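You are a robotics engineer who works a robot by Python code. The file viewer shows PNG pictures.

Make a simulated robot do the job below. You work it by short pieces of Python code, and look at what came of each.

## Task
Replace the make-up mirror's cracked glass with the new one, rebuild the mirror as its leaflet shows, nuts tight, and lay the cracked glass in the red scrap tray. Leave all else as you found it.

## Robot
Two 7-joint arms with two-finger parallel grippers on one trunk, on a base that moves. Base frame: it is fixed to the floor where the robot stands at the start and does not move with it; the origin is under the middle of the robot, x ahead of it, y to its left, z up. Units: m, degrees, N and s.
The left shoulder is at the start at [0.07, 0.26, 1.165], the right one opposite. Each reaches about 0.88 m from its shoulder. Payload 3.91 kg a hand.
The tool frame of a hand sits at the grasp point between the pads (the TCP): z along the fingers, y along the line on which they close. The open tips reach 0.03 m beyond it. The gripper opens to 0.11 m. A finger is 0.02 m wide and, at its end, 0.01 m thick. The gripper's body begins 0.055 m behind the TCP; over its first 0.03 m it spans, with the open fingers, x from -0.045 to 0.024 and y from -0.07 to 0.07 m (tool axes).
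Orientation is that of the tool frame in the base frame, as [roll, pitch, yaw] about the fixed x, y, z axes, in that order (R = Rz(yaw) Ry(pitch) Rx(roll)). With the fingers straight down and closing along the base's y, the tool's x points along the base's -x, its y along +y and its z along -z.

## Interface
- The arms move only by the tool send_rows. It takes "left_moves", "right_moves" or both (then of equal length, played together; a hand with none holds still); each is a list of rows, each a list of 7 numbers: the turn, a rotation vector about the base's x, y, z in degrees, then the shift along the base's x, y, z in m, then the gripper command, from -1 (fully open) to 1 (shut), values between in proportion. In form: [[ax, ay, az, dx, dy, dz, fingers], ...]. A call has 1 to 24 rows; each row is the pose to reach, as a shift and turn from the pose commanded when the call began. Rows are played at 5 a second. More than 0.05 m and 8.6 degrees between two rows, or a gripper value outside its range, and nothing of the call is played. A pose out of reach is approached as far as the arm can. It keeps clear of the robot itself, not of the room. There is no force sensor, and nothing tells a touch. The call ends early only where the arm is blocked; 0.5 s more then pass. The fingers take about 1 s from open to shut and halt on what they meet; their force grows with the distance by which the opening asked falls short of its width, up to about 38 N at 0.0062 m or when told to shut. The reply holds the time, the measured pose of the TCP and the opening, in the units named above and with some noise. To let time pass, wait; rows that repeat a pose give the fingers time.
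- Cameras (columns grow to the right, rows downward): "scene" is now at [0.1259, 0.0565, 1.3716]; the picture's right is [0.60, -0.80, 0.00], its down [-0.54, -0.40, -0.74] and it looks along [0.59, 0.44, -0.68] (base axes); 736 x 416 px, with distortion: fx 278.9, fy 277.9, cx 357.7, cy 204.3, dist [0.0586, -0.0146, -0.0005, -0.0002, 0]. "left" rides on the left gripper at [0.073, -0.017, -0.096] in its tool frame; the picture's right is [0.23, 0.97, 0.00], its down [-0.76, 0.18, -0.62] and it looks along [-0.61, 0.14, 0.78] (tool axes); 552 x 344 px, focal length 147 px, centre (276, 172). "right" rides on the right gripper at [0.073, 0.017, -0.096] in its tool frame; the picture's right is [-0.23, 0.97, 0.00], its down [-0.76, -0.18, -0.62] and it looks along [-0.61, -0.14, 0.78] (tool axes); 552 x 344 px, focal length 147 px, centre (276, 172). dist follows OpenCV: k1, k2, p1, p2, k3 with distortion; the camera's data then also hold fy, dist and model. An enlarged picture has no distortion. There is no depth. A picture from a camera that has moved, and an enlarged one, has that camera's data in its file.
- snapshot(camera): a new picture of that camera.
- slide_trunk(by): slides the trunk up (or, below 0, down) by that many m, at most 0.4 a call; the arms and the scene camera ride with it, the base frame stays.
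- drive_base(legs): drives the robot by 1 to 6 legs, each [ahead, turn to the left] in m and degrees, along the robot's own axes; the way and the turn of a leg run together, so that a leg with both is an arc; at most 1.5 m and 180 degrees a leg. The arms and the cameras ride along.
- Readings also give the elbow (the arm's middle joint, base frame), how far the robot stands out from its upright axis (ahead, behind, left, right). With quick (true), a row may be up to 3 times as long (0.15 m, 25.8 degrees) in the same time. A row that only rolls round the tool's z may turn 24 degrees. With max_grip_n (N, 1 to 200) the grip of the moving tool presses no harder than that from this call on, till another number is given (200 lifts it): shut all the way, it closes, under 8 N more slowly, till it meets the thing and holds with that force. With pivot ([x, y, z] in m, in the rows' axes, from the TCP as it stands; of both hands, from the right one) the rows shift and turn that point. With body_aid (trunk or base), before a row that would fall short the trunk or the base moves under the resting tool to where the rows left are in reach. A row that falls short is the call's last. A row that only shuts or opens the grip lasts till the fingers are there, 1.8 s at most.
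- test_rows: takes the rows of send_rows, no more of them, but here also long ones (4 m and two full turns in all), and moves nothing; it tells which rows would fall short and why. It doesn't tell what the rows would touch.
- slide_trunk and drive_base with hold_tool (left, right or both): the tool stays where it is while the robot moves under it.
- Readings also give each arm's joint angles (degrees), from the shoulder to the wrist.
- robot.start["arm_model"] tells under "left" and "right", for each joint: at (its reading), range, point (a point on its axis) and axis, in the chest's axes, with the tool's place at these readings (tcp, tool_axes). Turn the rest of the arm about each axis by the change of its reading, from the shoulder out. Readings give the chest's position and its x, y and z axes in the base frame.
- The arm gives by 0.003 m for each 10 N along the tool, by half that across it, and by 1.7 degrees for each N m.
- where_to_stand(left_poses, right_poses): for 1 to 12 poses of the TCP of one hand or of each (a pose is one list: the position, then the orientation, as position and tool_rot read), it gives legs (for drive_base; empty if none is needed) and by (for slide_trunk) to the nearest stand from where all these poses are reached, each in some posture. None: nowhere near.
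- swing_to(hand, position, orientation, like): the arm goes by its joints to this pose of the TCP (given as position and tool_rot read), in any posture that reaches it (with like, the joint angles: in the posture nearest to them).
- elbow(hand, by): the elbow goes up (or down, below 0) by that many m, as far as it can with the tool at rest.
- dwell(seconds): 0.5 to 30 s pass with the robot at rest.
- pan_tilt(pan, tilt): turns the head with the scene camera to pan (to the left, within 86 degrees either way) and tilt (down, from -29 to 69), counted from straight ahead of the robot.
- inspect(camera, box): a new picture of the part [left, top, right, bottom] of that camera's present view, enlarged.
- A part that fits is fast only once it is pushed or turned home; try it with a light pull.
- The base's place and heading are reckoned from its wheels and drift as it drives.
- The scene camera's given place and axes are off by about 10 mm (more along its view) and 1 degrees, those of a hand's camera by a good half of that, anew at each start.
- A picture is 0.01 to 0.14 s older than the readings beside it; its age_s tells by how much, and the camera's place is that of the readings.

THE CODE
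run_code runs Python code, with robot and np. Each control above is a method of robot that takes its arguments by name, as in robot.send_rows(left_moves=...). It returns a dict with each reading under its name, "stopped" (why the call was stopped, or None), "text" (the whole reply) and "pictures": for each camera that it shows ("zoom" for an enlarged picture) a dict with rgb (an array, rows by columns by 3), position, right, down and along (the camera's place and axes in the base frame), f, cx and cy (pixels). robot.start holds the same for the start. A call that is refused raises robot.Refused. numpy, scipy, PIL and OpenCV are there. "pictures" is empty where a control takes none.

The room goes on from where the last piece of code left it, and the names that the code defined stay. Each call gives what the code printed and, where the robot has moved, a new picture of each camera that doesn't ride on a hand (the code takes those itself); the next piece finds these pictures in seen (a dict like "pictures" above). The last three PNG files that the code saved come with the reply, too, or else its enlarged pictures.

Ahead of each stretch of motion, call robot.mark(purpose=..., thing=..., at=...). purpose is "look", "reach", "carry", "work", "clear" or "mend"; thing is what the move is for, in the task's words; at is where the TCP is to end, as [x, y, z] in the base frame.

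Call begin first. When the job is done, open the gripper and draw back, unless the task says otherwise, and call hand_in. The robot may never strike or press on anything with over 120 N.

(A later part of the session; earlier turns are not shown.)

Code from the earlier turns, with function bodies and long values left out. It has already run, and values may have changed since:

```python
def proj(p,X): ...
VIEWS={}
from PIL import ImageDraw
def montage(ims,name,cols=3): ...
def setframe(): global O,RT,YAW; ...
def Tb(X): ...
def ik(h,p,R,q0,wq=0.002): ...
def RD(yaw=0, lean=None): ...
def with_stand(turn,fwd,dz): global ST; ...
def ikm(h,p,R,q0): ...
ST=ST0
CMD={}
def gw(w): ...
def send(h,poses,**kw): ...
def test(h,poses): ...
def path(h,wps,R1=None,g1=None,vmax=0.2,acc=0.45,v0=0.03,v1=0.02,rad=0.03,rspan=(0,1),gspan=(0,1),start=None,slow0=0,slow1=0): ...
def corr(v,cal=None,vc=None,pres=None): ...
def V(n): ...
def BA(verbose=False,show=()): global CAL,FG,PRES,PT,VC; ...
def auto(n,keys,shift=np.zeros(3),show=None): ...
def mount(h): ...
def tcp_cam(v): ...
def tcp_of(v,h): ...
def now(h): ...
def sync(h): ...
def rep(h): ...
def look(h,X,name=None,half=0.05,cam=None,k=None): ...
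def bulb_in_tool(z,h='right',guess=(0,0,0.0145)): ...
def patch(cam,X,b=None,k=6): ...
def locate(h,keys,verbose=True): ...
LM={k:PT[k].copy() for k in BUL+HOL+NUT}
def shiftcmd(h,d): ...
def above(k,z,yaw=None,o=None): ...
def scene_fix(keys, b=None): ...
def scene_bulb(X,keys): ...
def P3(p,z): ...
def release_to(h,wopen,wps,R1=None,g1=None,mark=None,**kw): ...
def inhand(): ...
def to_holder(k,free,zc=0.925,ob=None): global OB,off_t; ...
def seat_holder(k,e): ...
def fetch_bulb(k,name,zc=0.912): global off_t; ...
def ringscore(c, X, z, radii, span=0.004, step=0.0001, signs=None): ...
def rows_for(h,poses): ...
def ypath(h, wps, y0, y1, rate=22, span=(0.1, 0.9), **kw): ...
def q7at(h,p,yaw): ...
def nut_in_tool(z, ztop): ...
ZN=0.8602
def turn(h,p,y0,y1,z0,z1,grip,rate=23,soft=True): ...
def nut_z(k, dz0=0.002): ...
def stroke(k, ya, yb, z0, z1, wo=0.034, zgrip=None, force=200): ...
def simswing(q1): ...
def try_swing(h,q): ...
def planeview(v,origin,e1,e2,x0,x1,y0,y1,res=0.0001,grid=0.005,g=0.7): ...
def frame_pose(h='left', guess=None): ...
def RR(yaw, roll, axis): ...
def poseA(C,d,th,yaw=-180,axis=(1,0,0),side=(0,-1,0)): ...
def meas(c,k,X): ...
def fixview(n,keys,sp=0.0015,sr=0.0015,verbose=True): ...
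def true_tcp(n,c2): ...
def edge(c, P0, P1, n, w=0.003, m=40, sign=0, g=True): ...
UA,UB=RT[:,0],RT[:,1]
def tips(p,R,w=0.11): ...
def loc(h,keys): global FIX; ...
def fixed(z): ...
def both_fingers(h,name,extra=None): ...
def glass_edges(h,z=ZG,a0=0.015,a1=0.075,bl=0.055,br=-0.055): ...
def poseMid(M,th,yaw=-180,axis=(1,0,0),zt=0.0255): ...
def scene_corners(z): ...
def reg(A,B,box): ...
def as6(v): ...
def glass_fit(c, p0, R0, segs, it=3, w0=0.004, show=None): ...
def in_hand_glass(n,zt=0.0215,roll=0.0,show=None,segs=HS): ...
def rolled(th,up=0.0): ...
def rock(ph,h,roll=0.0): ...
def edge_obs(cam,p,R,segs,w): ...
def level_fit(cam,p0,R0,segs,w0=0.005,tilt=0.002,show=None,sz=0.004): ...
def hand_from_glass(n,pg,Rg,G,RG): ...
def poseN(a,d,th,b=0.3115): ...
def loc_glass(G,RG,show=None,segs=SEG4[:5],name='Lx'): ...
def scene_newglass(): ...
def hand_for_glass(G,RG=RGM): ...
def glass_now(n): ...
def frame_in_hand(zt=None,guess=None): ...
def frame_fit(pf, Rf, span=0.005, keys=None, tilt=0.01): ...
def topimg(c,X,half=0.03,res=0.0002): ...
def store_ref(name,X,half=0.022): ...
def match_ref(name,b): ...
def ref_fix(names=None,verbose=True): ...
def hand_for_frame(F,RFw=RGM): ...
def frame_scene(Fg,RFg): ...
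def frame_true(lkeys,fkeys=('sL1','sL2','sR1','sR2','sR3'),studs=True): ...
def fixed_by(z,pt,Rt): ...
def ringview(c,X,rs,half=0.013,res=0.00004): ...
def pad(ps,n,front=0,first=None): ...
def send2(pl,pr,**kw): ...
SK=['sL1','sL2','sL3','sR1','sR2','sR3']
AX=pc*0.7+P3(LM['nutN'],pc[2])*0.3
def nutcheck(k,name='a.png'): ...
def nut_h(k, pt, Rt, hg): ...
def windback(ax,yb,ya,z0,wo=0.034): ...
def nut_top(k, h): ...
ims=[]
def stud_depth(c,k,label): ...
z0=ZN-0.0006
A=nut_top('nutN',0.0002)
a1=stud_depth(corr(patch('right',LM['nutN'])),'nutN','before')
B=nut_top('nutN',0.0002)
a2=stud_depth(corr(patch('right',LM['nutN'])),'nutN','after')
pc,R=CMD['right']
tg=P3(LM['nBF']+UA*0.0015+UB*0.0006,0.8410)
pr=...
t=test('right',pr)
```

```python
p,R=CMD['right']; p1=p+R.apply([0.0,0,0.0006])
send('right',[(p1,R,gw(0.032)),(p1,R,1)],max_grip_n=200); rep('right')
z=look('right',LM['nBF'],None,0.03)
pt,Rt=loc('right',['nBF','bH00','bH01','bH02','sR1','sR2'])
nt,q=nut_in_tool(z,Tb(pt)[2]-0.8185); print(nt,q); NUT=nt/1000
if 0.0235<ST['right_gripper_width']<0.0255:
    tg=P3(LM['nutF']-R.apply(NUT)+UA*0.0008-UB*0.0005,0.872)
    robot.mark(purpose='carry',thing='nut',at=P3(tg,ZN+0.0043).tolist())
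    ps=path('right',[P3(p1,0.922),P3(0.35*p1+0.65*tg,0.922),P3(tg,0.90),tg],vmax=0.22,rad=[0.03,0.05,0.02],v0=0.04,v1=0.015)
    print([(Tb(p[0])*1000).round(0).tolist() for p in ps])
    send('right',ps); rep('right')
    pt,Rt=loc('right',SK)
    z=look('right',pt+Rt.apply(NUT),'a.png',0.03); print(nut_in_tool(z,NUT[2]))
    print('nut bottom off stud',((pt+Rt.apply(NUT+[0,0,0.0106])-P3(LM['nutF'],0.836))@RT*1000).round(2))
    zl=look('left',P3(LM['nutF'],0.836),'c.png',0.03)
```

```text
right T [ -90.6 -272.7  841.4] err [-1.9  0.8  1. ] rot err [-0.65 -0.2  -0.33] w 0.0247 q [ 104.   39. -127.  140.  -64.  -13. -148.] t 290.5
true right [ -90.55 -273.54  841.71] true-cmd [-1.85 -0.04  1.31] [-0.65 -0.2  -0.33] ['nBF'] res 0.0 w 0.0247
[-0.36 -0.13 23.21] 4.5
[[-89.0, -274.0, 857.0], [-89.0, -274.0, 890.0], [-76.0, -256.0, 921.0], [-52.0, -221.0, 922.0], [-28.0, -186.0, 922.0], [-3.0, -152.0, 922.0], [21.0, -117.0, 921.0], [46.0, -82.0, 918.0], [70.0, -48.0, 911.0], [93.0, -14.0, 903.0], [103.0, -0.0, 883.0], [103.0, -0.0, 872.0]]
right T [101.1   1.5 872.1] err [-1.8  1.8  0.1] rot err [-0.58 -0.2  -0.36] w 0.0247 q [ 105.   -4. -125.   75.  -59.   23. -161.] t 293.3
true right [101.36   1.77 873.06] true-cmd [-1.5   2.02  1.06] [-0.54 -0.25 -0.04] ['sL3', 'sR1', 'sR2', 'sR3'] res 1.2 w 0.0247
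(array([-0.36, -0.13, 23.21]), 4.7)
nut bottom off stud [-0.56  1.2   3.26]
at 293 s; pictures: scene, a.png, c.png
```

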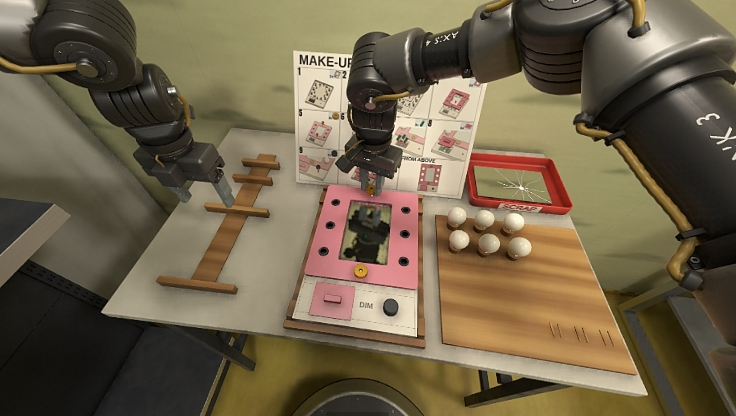

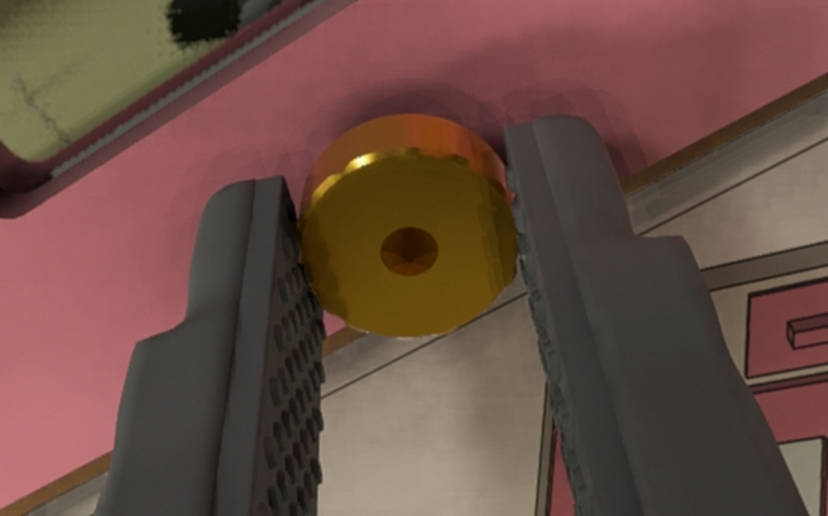

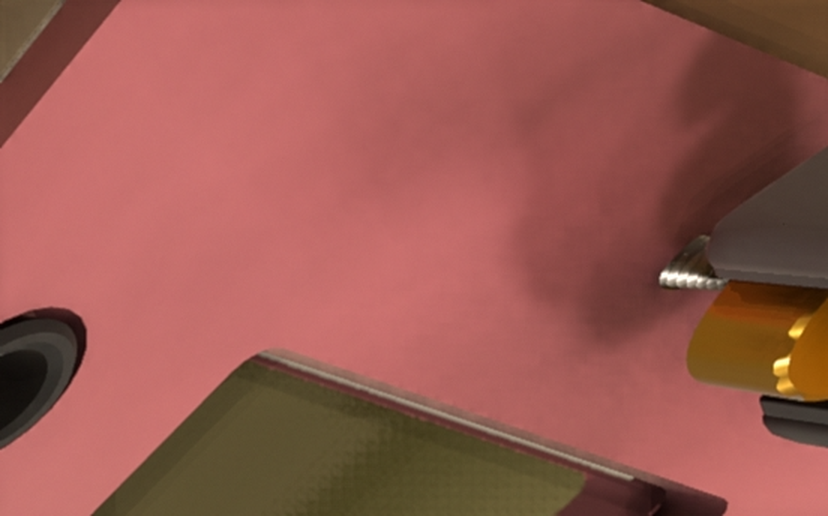

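```python
NUT=np.array([-0.0001,-0.0001,0.0227])
p,R=CMD['right']
e=pt+Rt.apply(NUT+[0,0,0.0106])-P3(LM['nutF'],0.836); print((e@RT*1000).round(2)); e[2]=0
pa=p-e*0.9; dz=0.8646-pt[2]
send('right',[(pa+[0,0,-0.001],R,1),(pa+[0,0,-0.003],R,1),(pa+[0,0,-0.0055],R,1),(pa+[0,0,dz],R,1)]); rep('right')
pt,Rt=loc('right',SK)
z=look('right',pt+Rt.apply(NUT),'a.png',0.03); print(nut_in_tool(z,NUT[2]))
print('nut bottom off stud',((pt+Rt.apply(NUT+[0,0,0.0106])-P3(LM['nutF'],0.836))@RT*1000).round(2))
h=nut_h('nutF',pt,Rt,0.0045)
zs=look('right',P3(LM['nutF'],0.836),'b.png',0.03,cam='scene')
print(test('right',turn('right',CMD['right'][0],-20,-345,CMD['right'][0][2],CMD['right'][0][2]-0.0011,1,rate=24)))
```

```text
[-0.79  1.32  3.77]
right T [102.8  -0.1 865.6] err [-0.8  1.4  2.1] rot err [-0.43 -0.2  -0.33] w 0.0247 q [ 104.   -4. -126.   75.  -58.   23. -161.] t 294.5
true right [102.    -0.38 865.49] true-cmd [-1.58  1.06  1.95] [-0.43 -0.22 -0.13] ['sL3', 'sR2', 'sR3'] res 0.5 w 0.0247
(array([-0.06, -0.15, 22.7 ]), 4.9)
nut bottom off stud [-0.17 -0.77 -3.81]
nut above seat (mm) 4.16 miss 0.7 q 4.9
every row is in reach
at 295 s; pictures: scene, a.png, b.png
```

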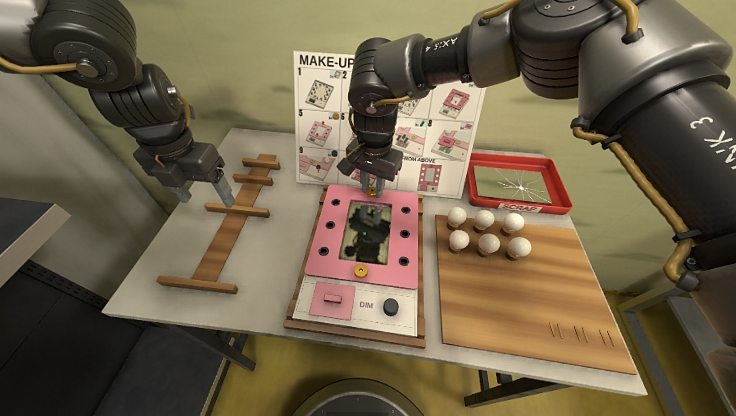

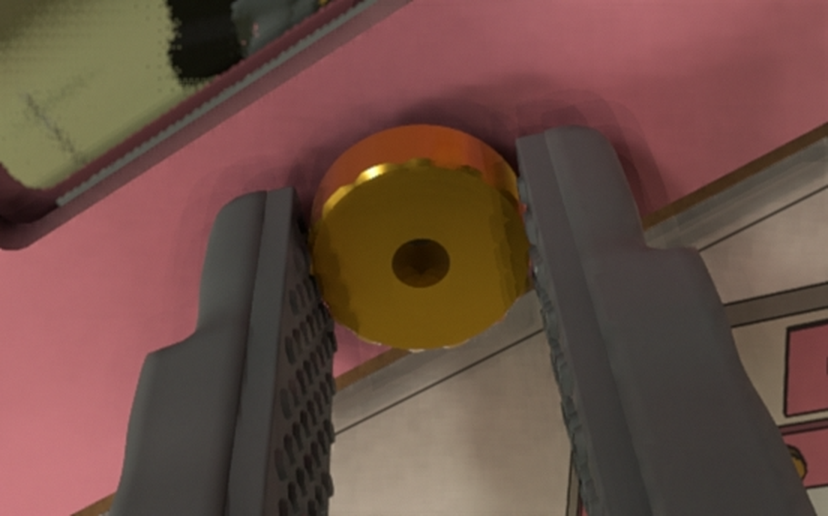

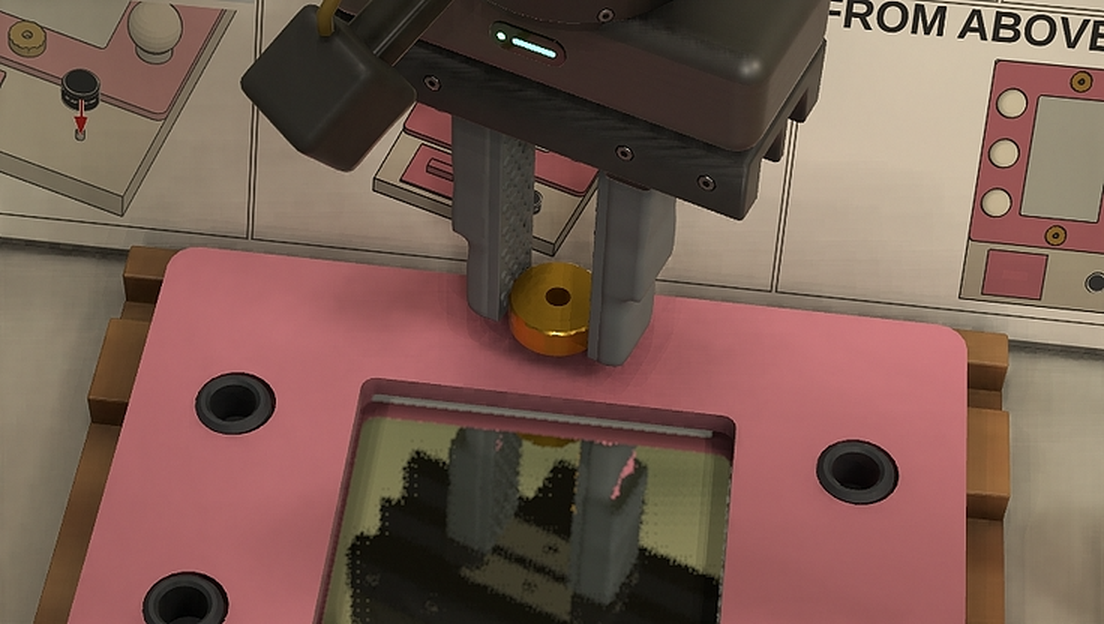

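```python
pc,R=CMD['right']; AX=pc+UB*0.0007-UA*0.0002
robot.mark(purpose='work',thing='nut',at=P3(LM['nutF'],ZN).tolist())
r=send('right',turn('right',AX,-20,-345,pc[2],pc[2]-0.0008,1,rate=24),quick=True); rep('right')
pt,Rt=loc('right',SK); h=nut_h('nutF',pt,Rt,0.0034)
if not r.get('stopped') and h<0.004:
    z0=ZN+0.0034-0.0012
    windback(AX,-345,-20,z0)
    pt,Rt=loc('right',SK); h=nut_h('nutF',pt,Rt,0.0034)
    r=send('right',turn('right',AX,-20,-345,z0,z0-0.0009,1,rate=24),quick=True); rep('right')
    pt,Rt=loc('right',SK); h=nut_h('nutF',pt,Rt,0.0025)
z=look('right',pt+Rt.apply(NUT),'a.png',0.03); zs=look('right',P3(LM['nutF'],0.836),'b.png',0.03,cam='scene')
```

```text
right T [101.2   0.4 864. ] err [-2.2  1.2  1.3] rot err [ 0.02 -0.85 -0.25] w 0.0247 q [  97.   -1. -109.   71.  -74.   12.  155.] t 297.9
true right [101.65  -0.16 864.73] true-cmd [-1.73  0.58  1.99] [ 0.   -0.85 -0.19] ['sL3', 'sR3'] res 0.3 w 0.0247
nut above seat (mm) 2.83 miss 0.22 q 4.9
true right [102.26  -0.37 862.13] true-cmd [-1.12  0.36 -0.27] [-0.29 -0.25  0.16] ['sL3', 'sR2', 'sR3'] res 1.2 w 0.0247
nut above seat (mm) 3.18 miss 0.59 q 4.9
right T [101.5  -0.6 861.2] err [-1.9  0.2 -0.3] rot err [-0.09 -0.61 -0.23] w 0.0244 q [  96.   -1. -109.   70.  -74.   11.  155.] t 305.9
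true right [102.06   0.12 861.4 ] true-cmd [-1.32  0.86 -0.1 ] [-0.1  -0.61 -0.17] ['sL3', 'sR3'] res 0.3 w 0.0244
nut above seat (mm) 1.92 miss 0.01 q 4.9
at 306 s; pictures: scene, a.png, b.png
```

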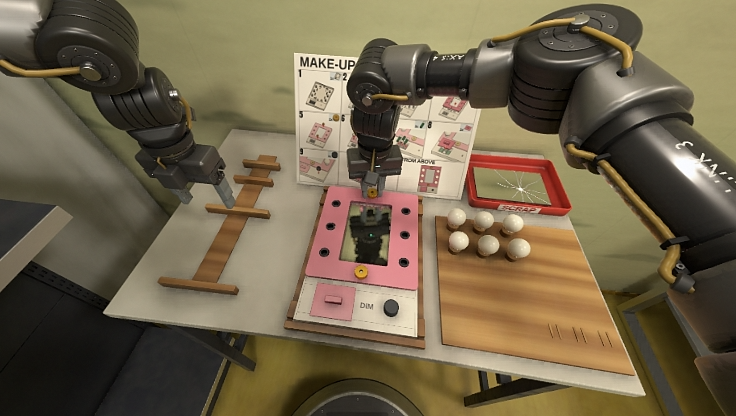

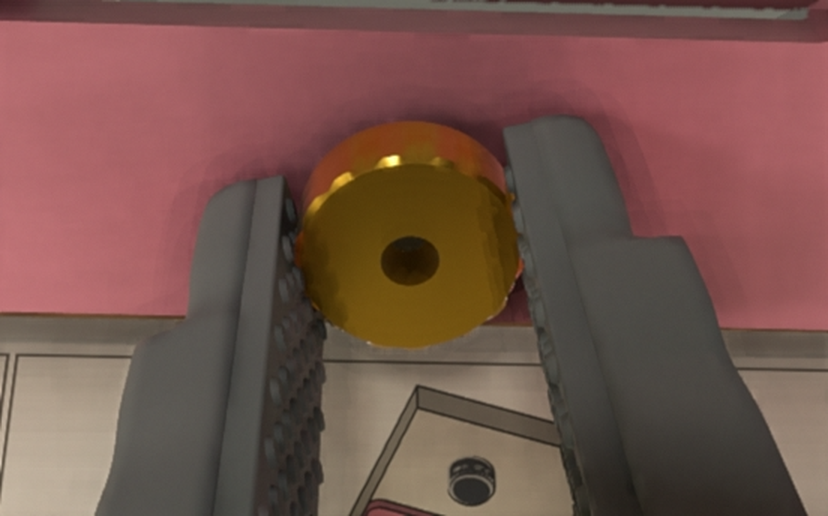

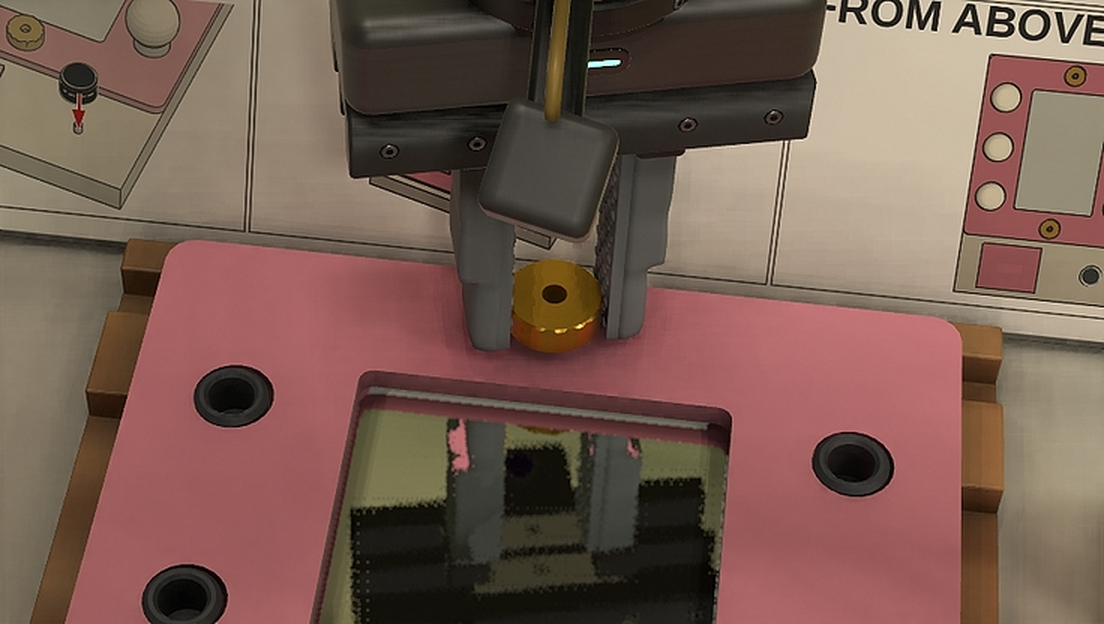

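```python
for hh in (0.0023,0.0014):
    z0=ZN+hh-0.0006
    windback(AX,-345,-20,z0)
    pt,Rt=loc('right',SK); h=nut_h('nutF',pt,Rt,hh)
    r=send('right',turn('right',AX,-20,-345,z0,z0-0.0009,1,rate=24),quick=True); rep('right')
    pt,Rt=loc('right',SK); h=nut_h('nutF',pt,Rt,hh-0.0009)
    if r.get('stopped'): break
a1=stud_depth(corr(patch('right',LM['nutF'])),'nutF','after 4'); a1.save('a.png')
```

```text
true right [101.91  -0.36 862.73] true-cmd [-1.47  0.38  0.83] [-0.28 -0.41  0.23] ['sL3', 'sR2', 'sR3'] res 0.9 w 0.0243
nut above seat (mm) 2.4 miss 0.65 q 4.9
right T [102.7   0.8 861.9] err [-0.6  1.5  0.9] rot err [ 0.03 -0.52 -0.3 ] w 0.0244 q [  95.   -1. -109.   70.  -74.   11.  154.] t 313.7
true right [101.83  -0.06 861.83] true-cmd [-1.55  0.67  0.83] [ 0.   -0.52 -0.18] ['sL3', 'sR3'] res 0.4 w 0.0244
nut above seat (mm) 0.96 miss 0.03 q 4.9
true right [101.39  -0.07 861.73] true-cmd [-1.99  0.67  0.73] [-0.3  -0.44  0.15] ['sL3', 'sR2', 'sR3'] res 1.8 w 0.0244
nut above seat (mm) 1.33 miss 0.57 q 4.9
right T [100.9   0.1 861.5] err [-2.5  0.8  1.4] rot err [-0.02 -0.68 -0.3 ] w 0.0241 q [  96.   -1. -110.   71.  -72.   11.  155.] t 321.7
true right [101.2   -0.24 861.13] true-cmd [-2.18  0.49  1.03] [-0.04 -0.68 -0.2 ] ['sL3', 'sR3'] res 0.3 w 0.0241
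nut above seat (mm) 0.14 miss 0.17 q 4.8
at 322 s; pictures: scene, a.png
```

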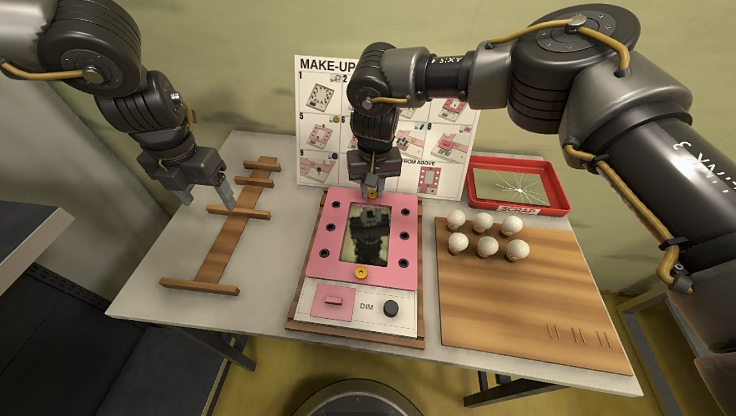

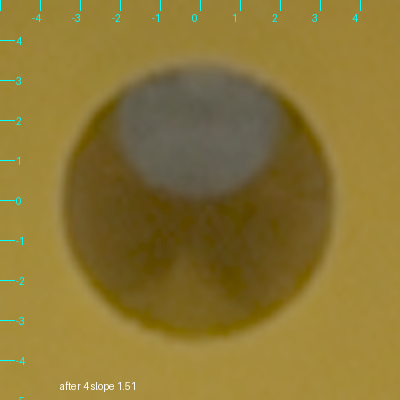

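```python
z0=ZN+0.0004-0.0011
windback(AX,-345,-135,z0)
r=send('right',turn('right',AX,-135,-300,z0,z0-0.0004,1,rate=24),quick=True); rep('right')
A=nut_top('nutF',0.0); a1=stud_depth(corr(patch('right',LM['nutF'])),'nutF','before')
r=send('right',turn('right',AX,-300,-345,z0-0.0004,z0-0.0004,1,rate=15)); rep('right')
B=nut_top('nutF',0.0); a2=stud_depth(corr(patch('right',LM['nutF'])),'nutF','after')
print('twist',A[3],B[3])
montage([A[0],B[0],a1,a2],'a.png',2); montage([A[1],B[1]],'b.png',1)
```

```text
right T [101.2   0.  859.4] err [-2.2  0.8  0.3] rot err [ 0.44 -0.26  0.09] w 0.0243 q [  95.   -1. -111.   71.  -72.   12.  110.] t 327.0
true right [100.92  -1.13 859.32] true-cmd [-2.46 -0.39  0.22] [ 0.46 -0.16  0.23] ['sL1', 'sL2', 'sL3', 'sR3'] res 0.9 w 0.0243
nut above seat (mm) -0.12 miss 0.66 q 4.6
right T [100.5   1.1 859.1] err [-2.9  1.8 -0. ] rot err [ 0.13 -0.3   0.4 ] w 0.0243 q [  95.   -1. -109.   70.  -73.   11.  154.] t 328.3
true right [100.55  -0.53 859.42] true-cmd [-2.83  0.2   0.32] [ 0.12 -0.3   0.41] ['sL3', 'sR3'] res 0.1 w 0.0243
nut above seat (mm) -0.36 miss 0.16 q 4.7
twist 0.23485203974571467 0.41363031332663985
at 328 s; pictures: scene, a.png, b.png
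```

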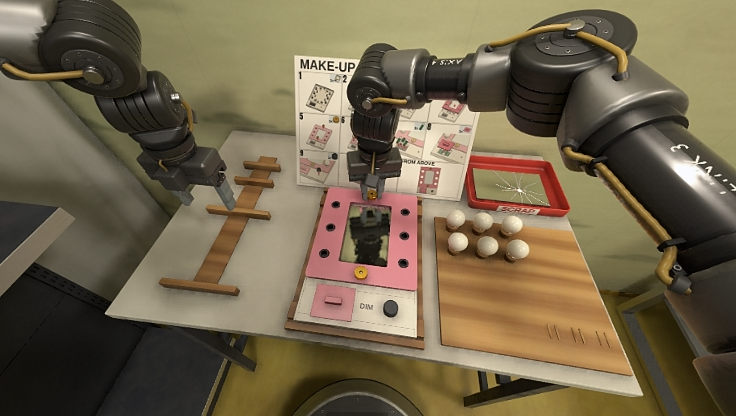

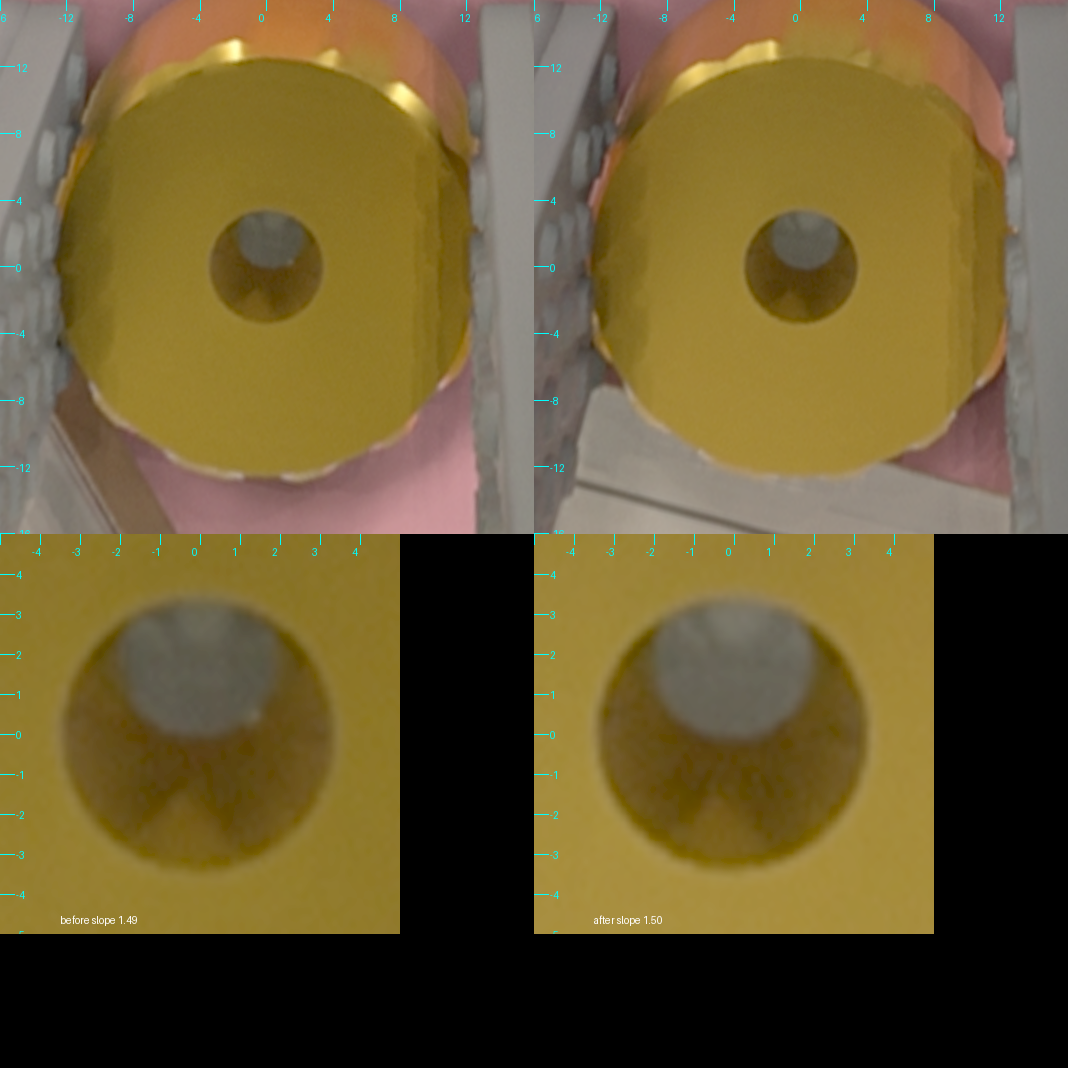

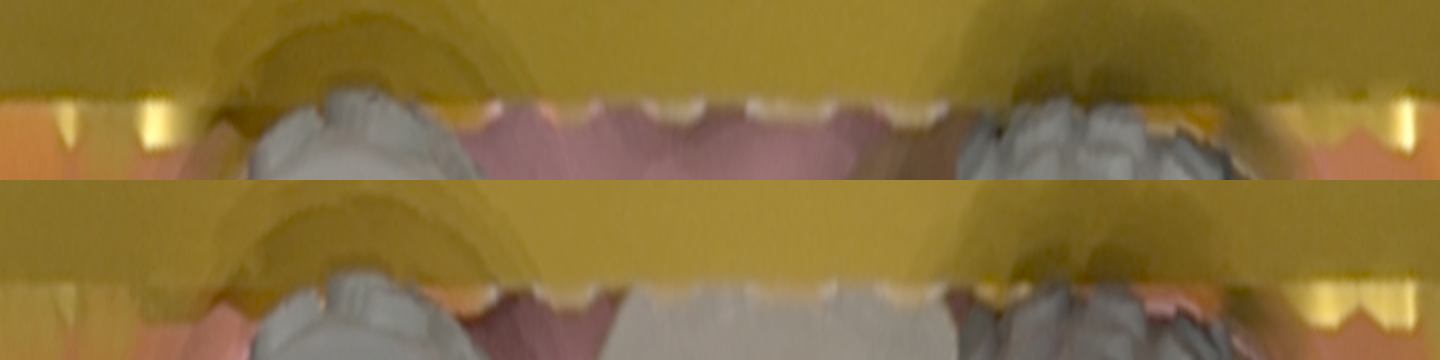

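```python
z0=ZN-0.0008; AX=AX+UA*0.0007
windback(AX,-345,-255,z0)
A=nut_top('nutF',0.0)
r=send('right',turn('right',AX,-255,-305,z0,z0-0.0001,1,rate=17)); rep('right')
B=nut_top('nutF',0.0); a2=stud_depth(corr(patch('right',LM['nutF'])),'nutF','after')
print('twist',A[3],B[3])
montage([A[0],B[0],a2],'a.png',3); montage([A[1],B[1]],'b.png',1)
```

```text
true right [101.7   -1.68 861.  ] true-cmd [-2.38 -0.95  1.6 ] [ 0.35 -0.03 -0.19] ['sR2', 'sR3'] res 0.4 w 0.0243
nut above seat (mm) 1.45 miss 1.04 q 3.8
right T [101.   -0.2 859.4] err [-3.1  0.5  0.1] rot err [-0.09 -0.11  0.52] w 0.0245 q [  98.   -2. -116.   72.  -67.   15.  117.] t 332.3
true right [100.73  -1.08 860.5 ] true-cmd [-3.35 -0.34  1.2 ] [-0.08 -0.05  0.66] ['sL1', 'sL2', 'sL3', 'sR3'] res 1.0 w 0.0245
nut above seat (mm) -0.14 miss 0.56 q 4.6
twist -0.1883829886249163 0.6553465329307806
at 332 s; pictures: scene, a.png, b.png
```

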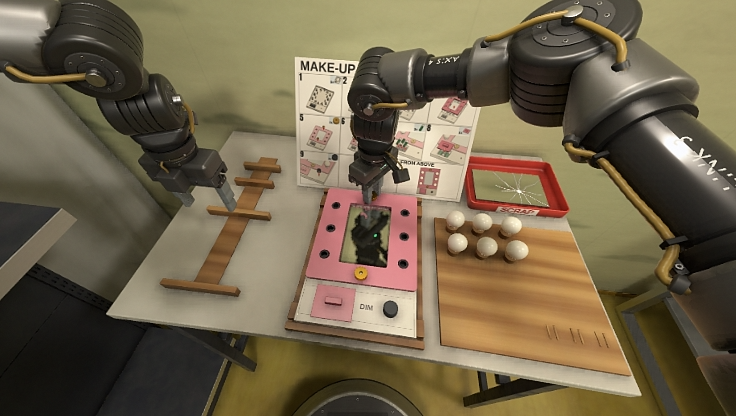

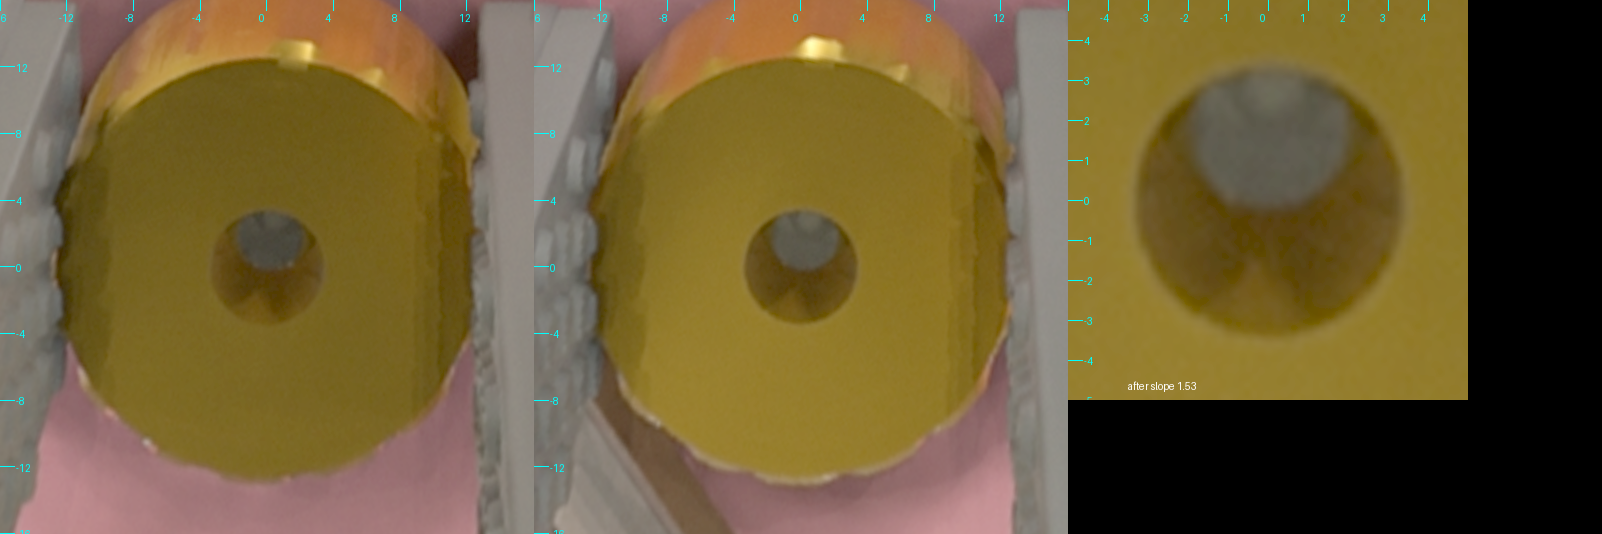

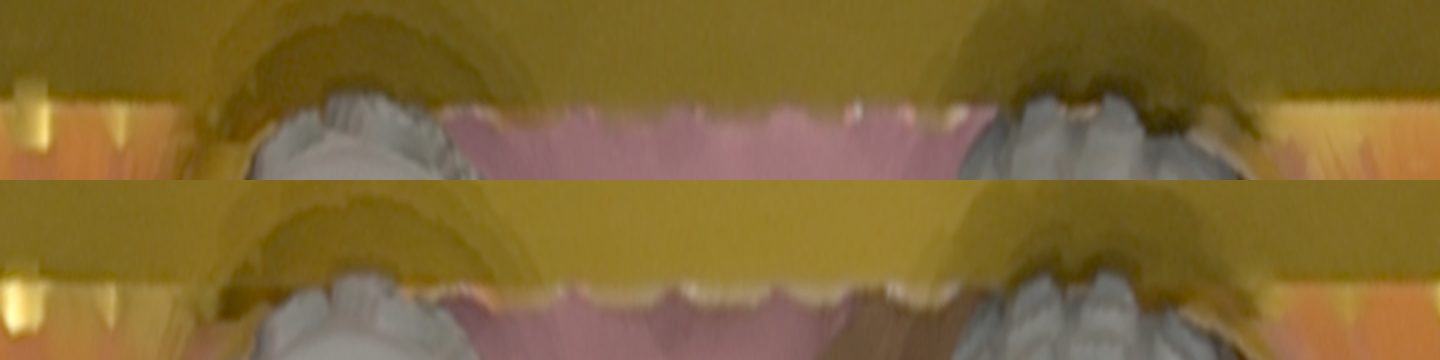

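```python
r=send('right',turn('right',AX,-305,-338,z0-0.0001,z0-0.0001,1,rate=17)); rep('right')
C=nut_top('nutF',0.0); a3=stud_depth(corr(patch('right',LM['nutF'])),'nutF','after')
print('twist',A[3],B[3],C[3])
montage([B[0],C[0],a3],'a.png',3); montage([A[1],B[1],C[1]],'b.png',1)
c=V('R4'); Y,q=ringscore(c,LM['nutN'],LM['nutN'][2],[(0.00335,0)],span=0.004)
i1=planeview(c,Y,-UB,UA,-0.016,0.016,-0.016,0.016,res=0.00006,grid=0.004,g=1.0)
c=corr(patch('scene',LM['nutN'])); Y,q=ringscore(c,LM['nutN'],LM['nutN'][2],[(0.00335,0)],span=0.004)
i2=planeview(c,Y,-UB,UA,-0.016,0.016,-0.016,0.016,res=0.00006,grid=0.004,g=0.8)
montage([i1,i2],'c.png',2)
```

```text
right T [102.4   0.5 860.6] err [-1.7  1.2  1.3] rot err [-0.08 -0.37  0.37] w 0.0242 q [  95.   -1. -110.   69.  -72.   11.  147.] t 333.4
true right [102.01   0.12 860.75] true-cmd [-2.07  0.85  1.45] [-0.05 -0.34  0.48] ['sL2', 'sL3', 'sR3'] res 0.9 w 0.0242
nut above seat (mm) -0.37 miss 0.09 q 4.6
twist -0.1883829886249163 0.6553465329307806 0.4816095965991925
at 333 s; pictures: scene, a.png, b.png, c.png
```

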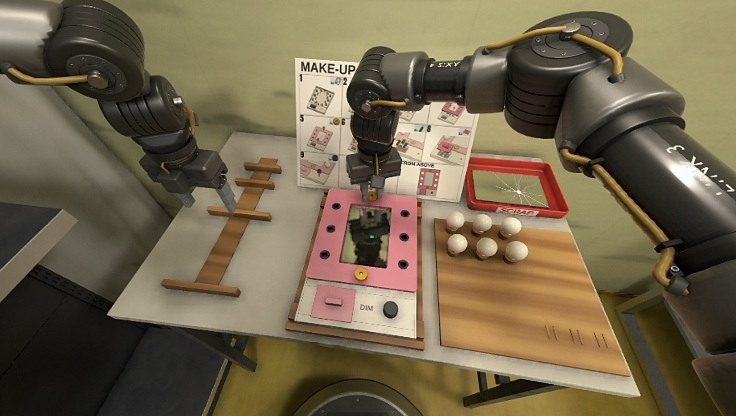

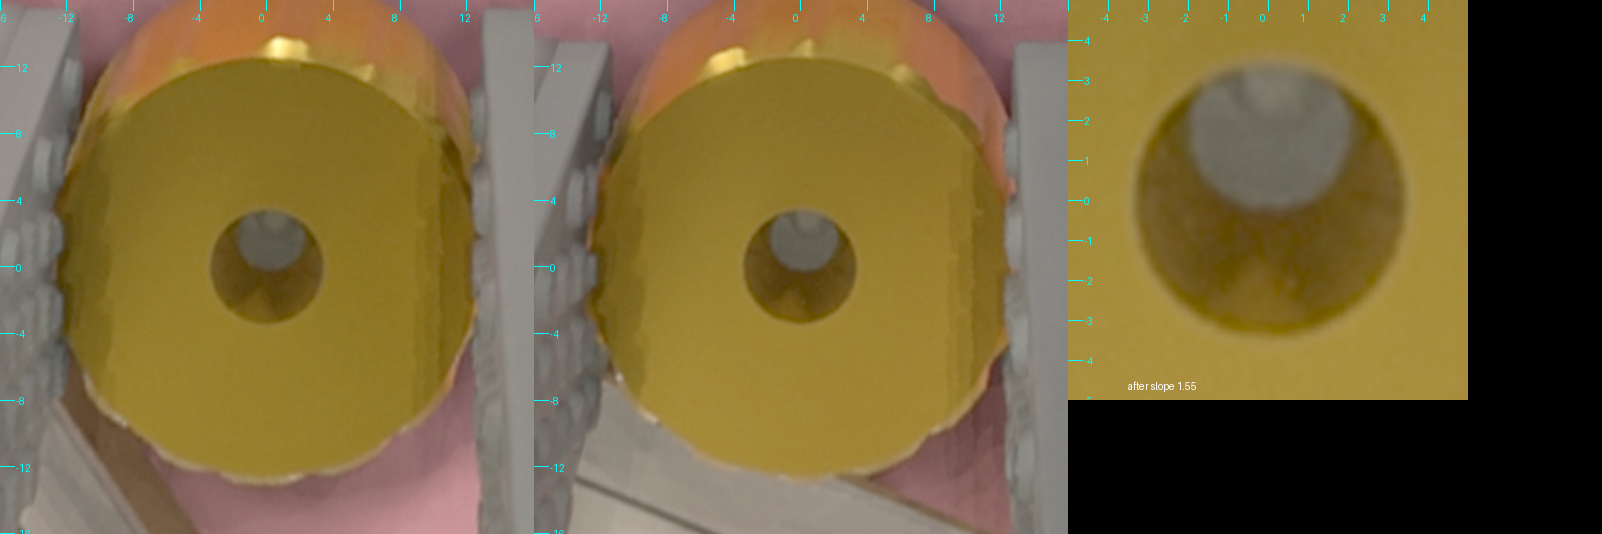

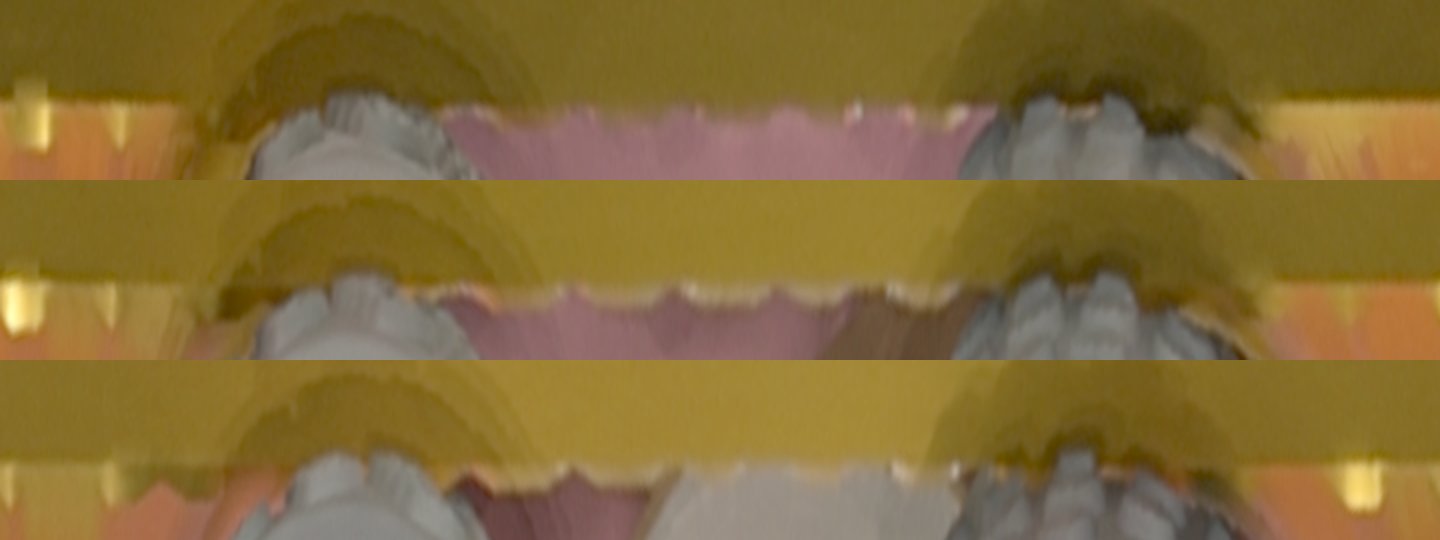

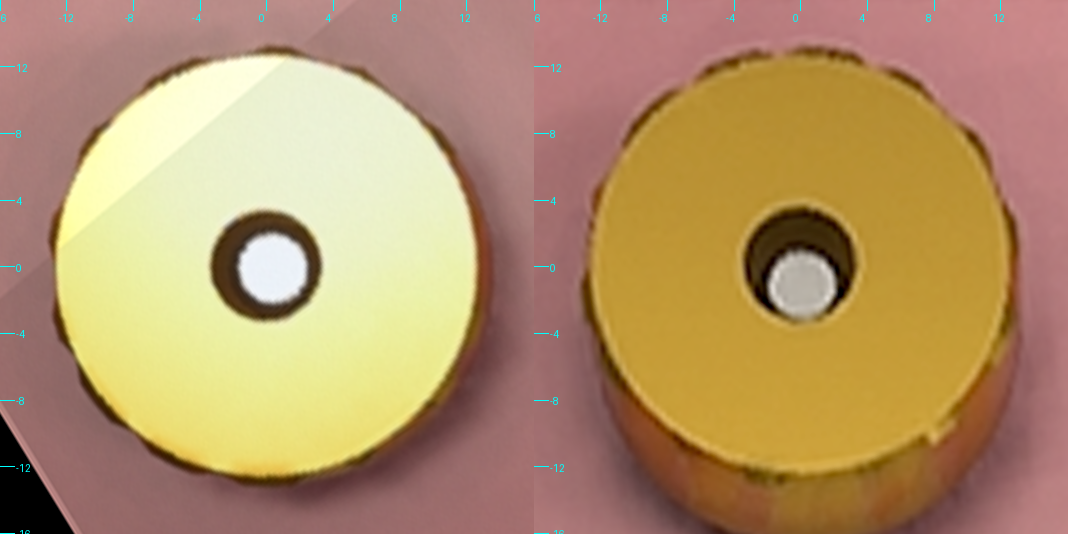

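```python
def nut_scene(k):
    c=corr(patch('scene',LM[k])); Y,q=ringscore(c,LM[k],LM[k][2],[(0.00335,0)],span=0.004)
    return planeview(c,Y,-UB,UA,-0.016,0.016,-0.022,0.016,res=0.00006,grid=0.004,g=0.8)
s1=nut_scene('nutF')
r=send('right',[(P3(AX,z0-0.0001),RD(-344),1),(P3(AX,z0-0.0001),RD(-350),1)]); rep('right')
D=nut_top('nutF',0.0); s2=nut_scene('nutF')
print('twist',D[3])
montage([C[0],D[0],s1,s2],'a.png',2); montage([B[1],C[1],D[1]],'b.png',1)
```

```text
right T [102.6   0.7 860.7] err [-1.5  1.5  1.4] rot err [-0.05 -0.3   0.49] w 0.0247 q [  94.   -1. -108.   68.  -74.   10.  157.] t 334.2
true right [102.01   0.03 860.71] true-cmd [-2.07  0.76  1.41] [-0.08 -0.3   0.61] ['sL3', 'sR3'] res 0.4 w 0.0247
nut above seat (mm) -0.35 miss 0.18 q 4.6
twist 0.6063122769345458
at 334 s; pictures: scene, a.png, b.png
```

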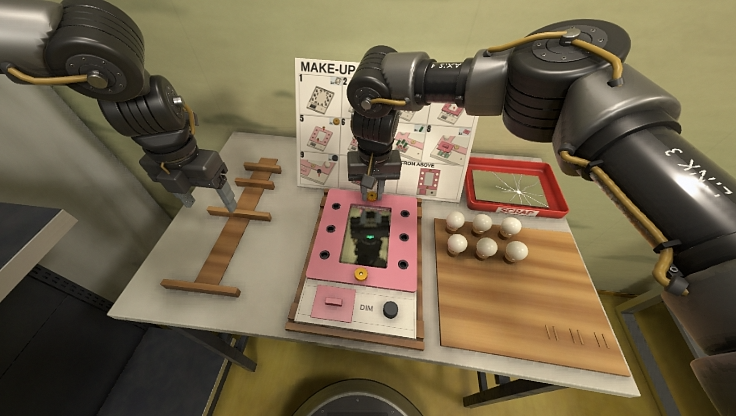

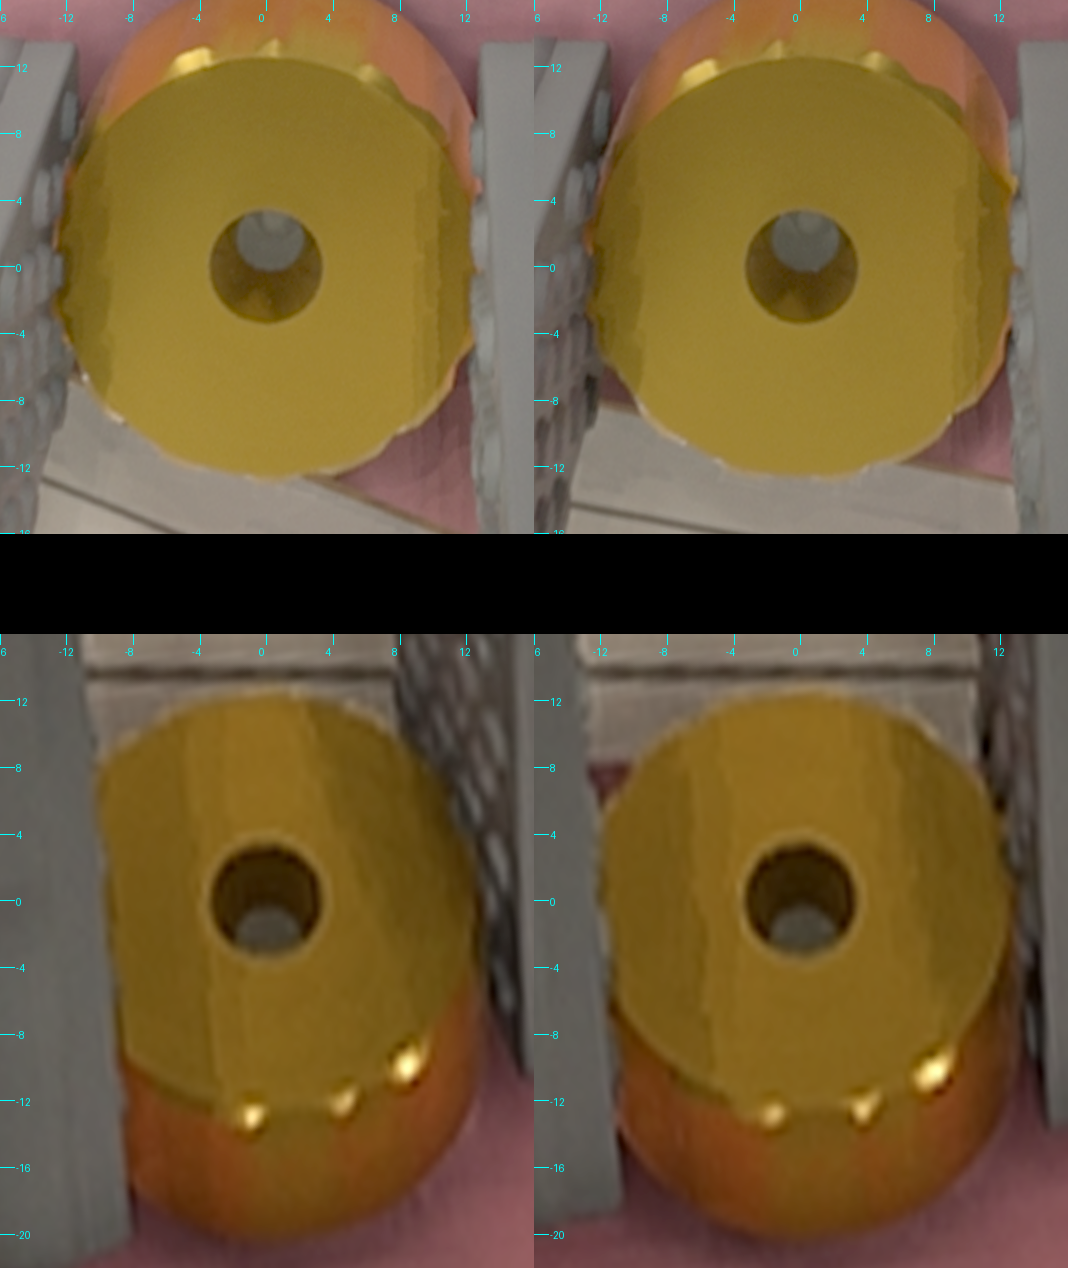

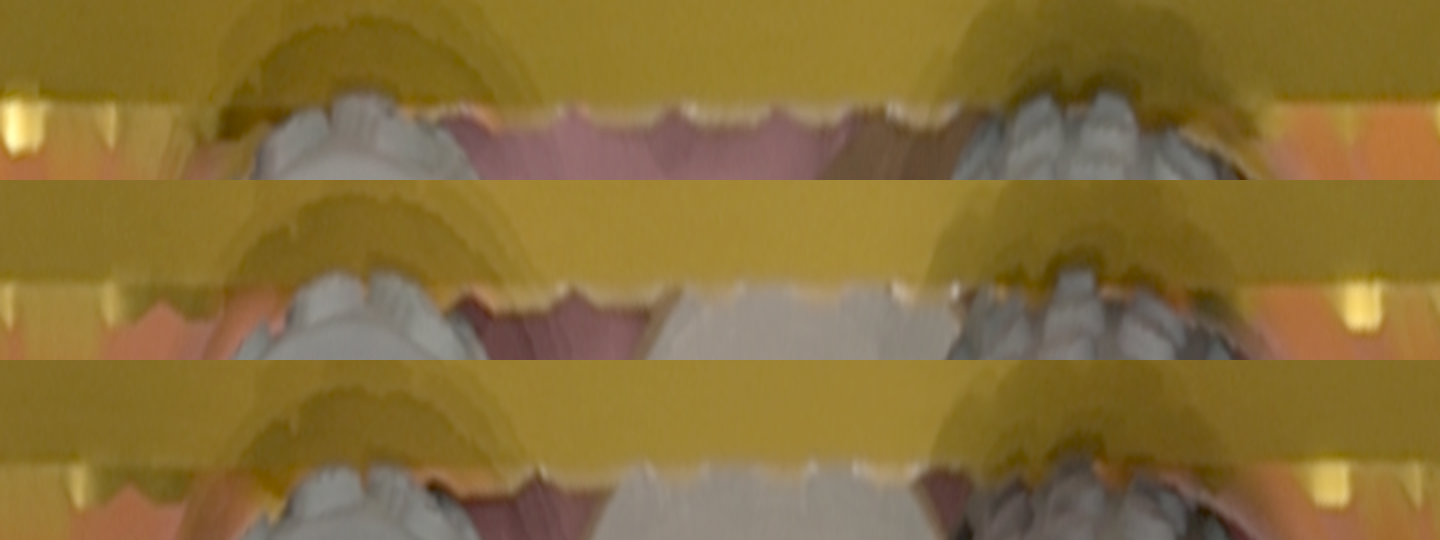

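```python
import linecache,re
fn=fetch_bulb.__code__.co_filename; print(fn)
stem=re.sub(r'\d+','%d',fn)
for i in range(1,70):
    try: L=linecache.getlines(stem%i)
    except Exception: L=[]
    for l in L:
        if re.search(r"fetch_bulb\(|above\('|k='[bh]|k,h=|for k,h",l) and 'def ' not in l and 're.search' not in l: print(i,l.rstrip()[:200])
```

```text
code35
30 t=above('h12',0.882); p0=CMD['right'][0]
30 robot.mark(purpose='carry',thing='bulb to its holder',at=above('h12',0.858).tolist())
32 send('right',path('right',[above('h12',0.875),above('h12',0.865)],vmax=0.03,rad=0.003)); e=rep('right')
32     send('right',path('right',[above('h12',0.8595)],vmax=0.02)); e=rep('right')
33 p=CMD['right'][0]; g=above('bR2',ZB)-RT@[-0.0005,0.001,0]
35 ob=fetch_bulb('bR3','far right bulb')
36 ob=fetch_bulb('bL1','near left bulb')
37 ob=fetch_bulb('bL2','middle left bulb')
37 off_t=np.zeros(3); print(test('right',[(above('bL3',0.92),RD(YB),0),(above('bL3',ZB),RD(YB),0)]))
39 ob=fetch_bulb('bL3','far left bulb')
at 334 s; pictures: none, as the robot has not moved
```

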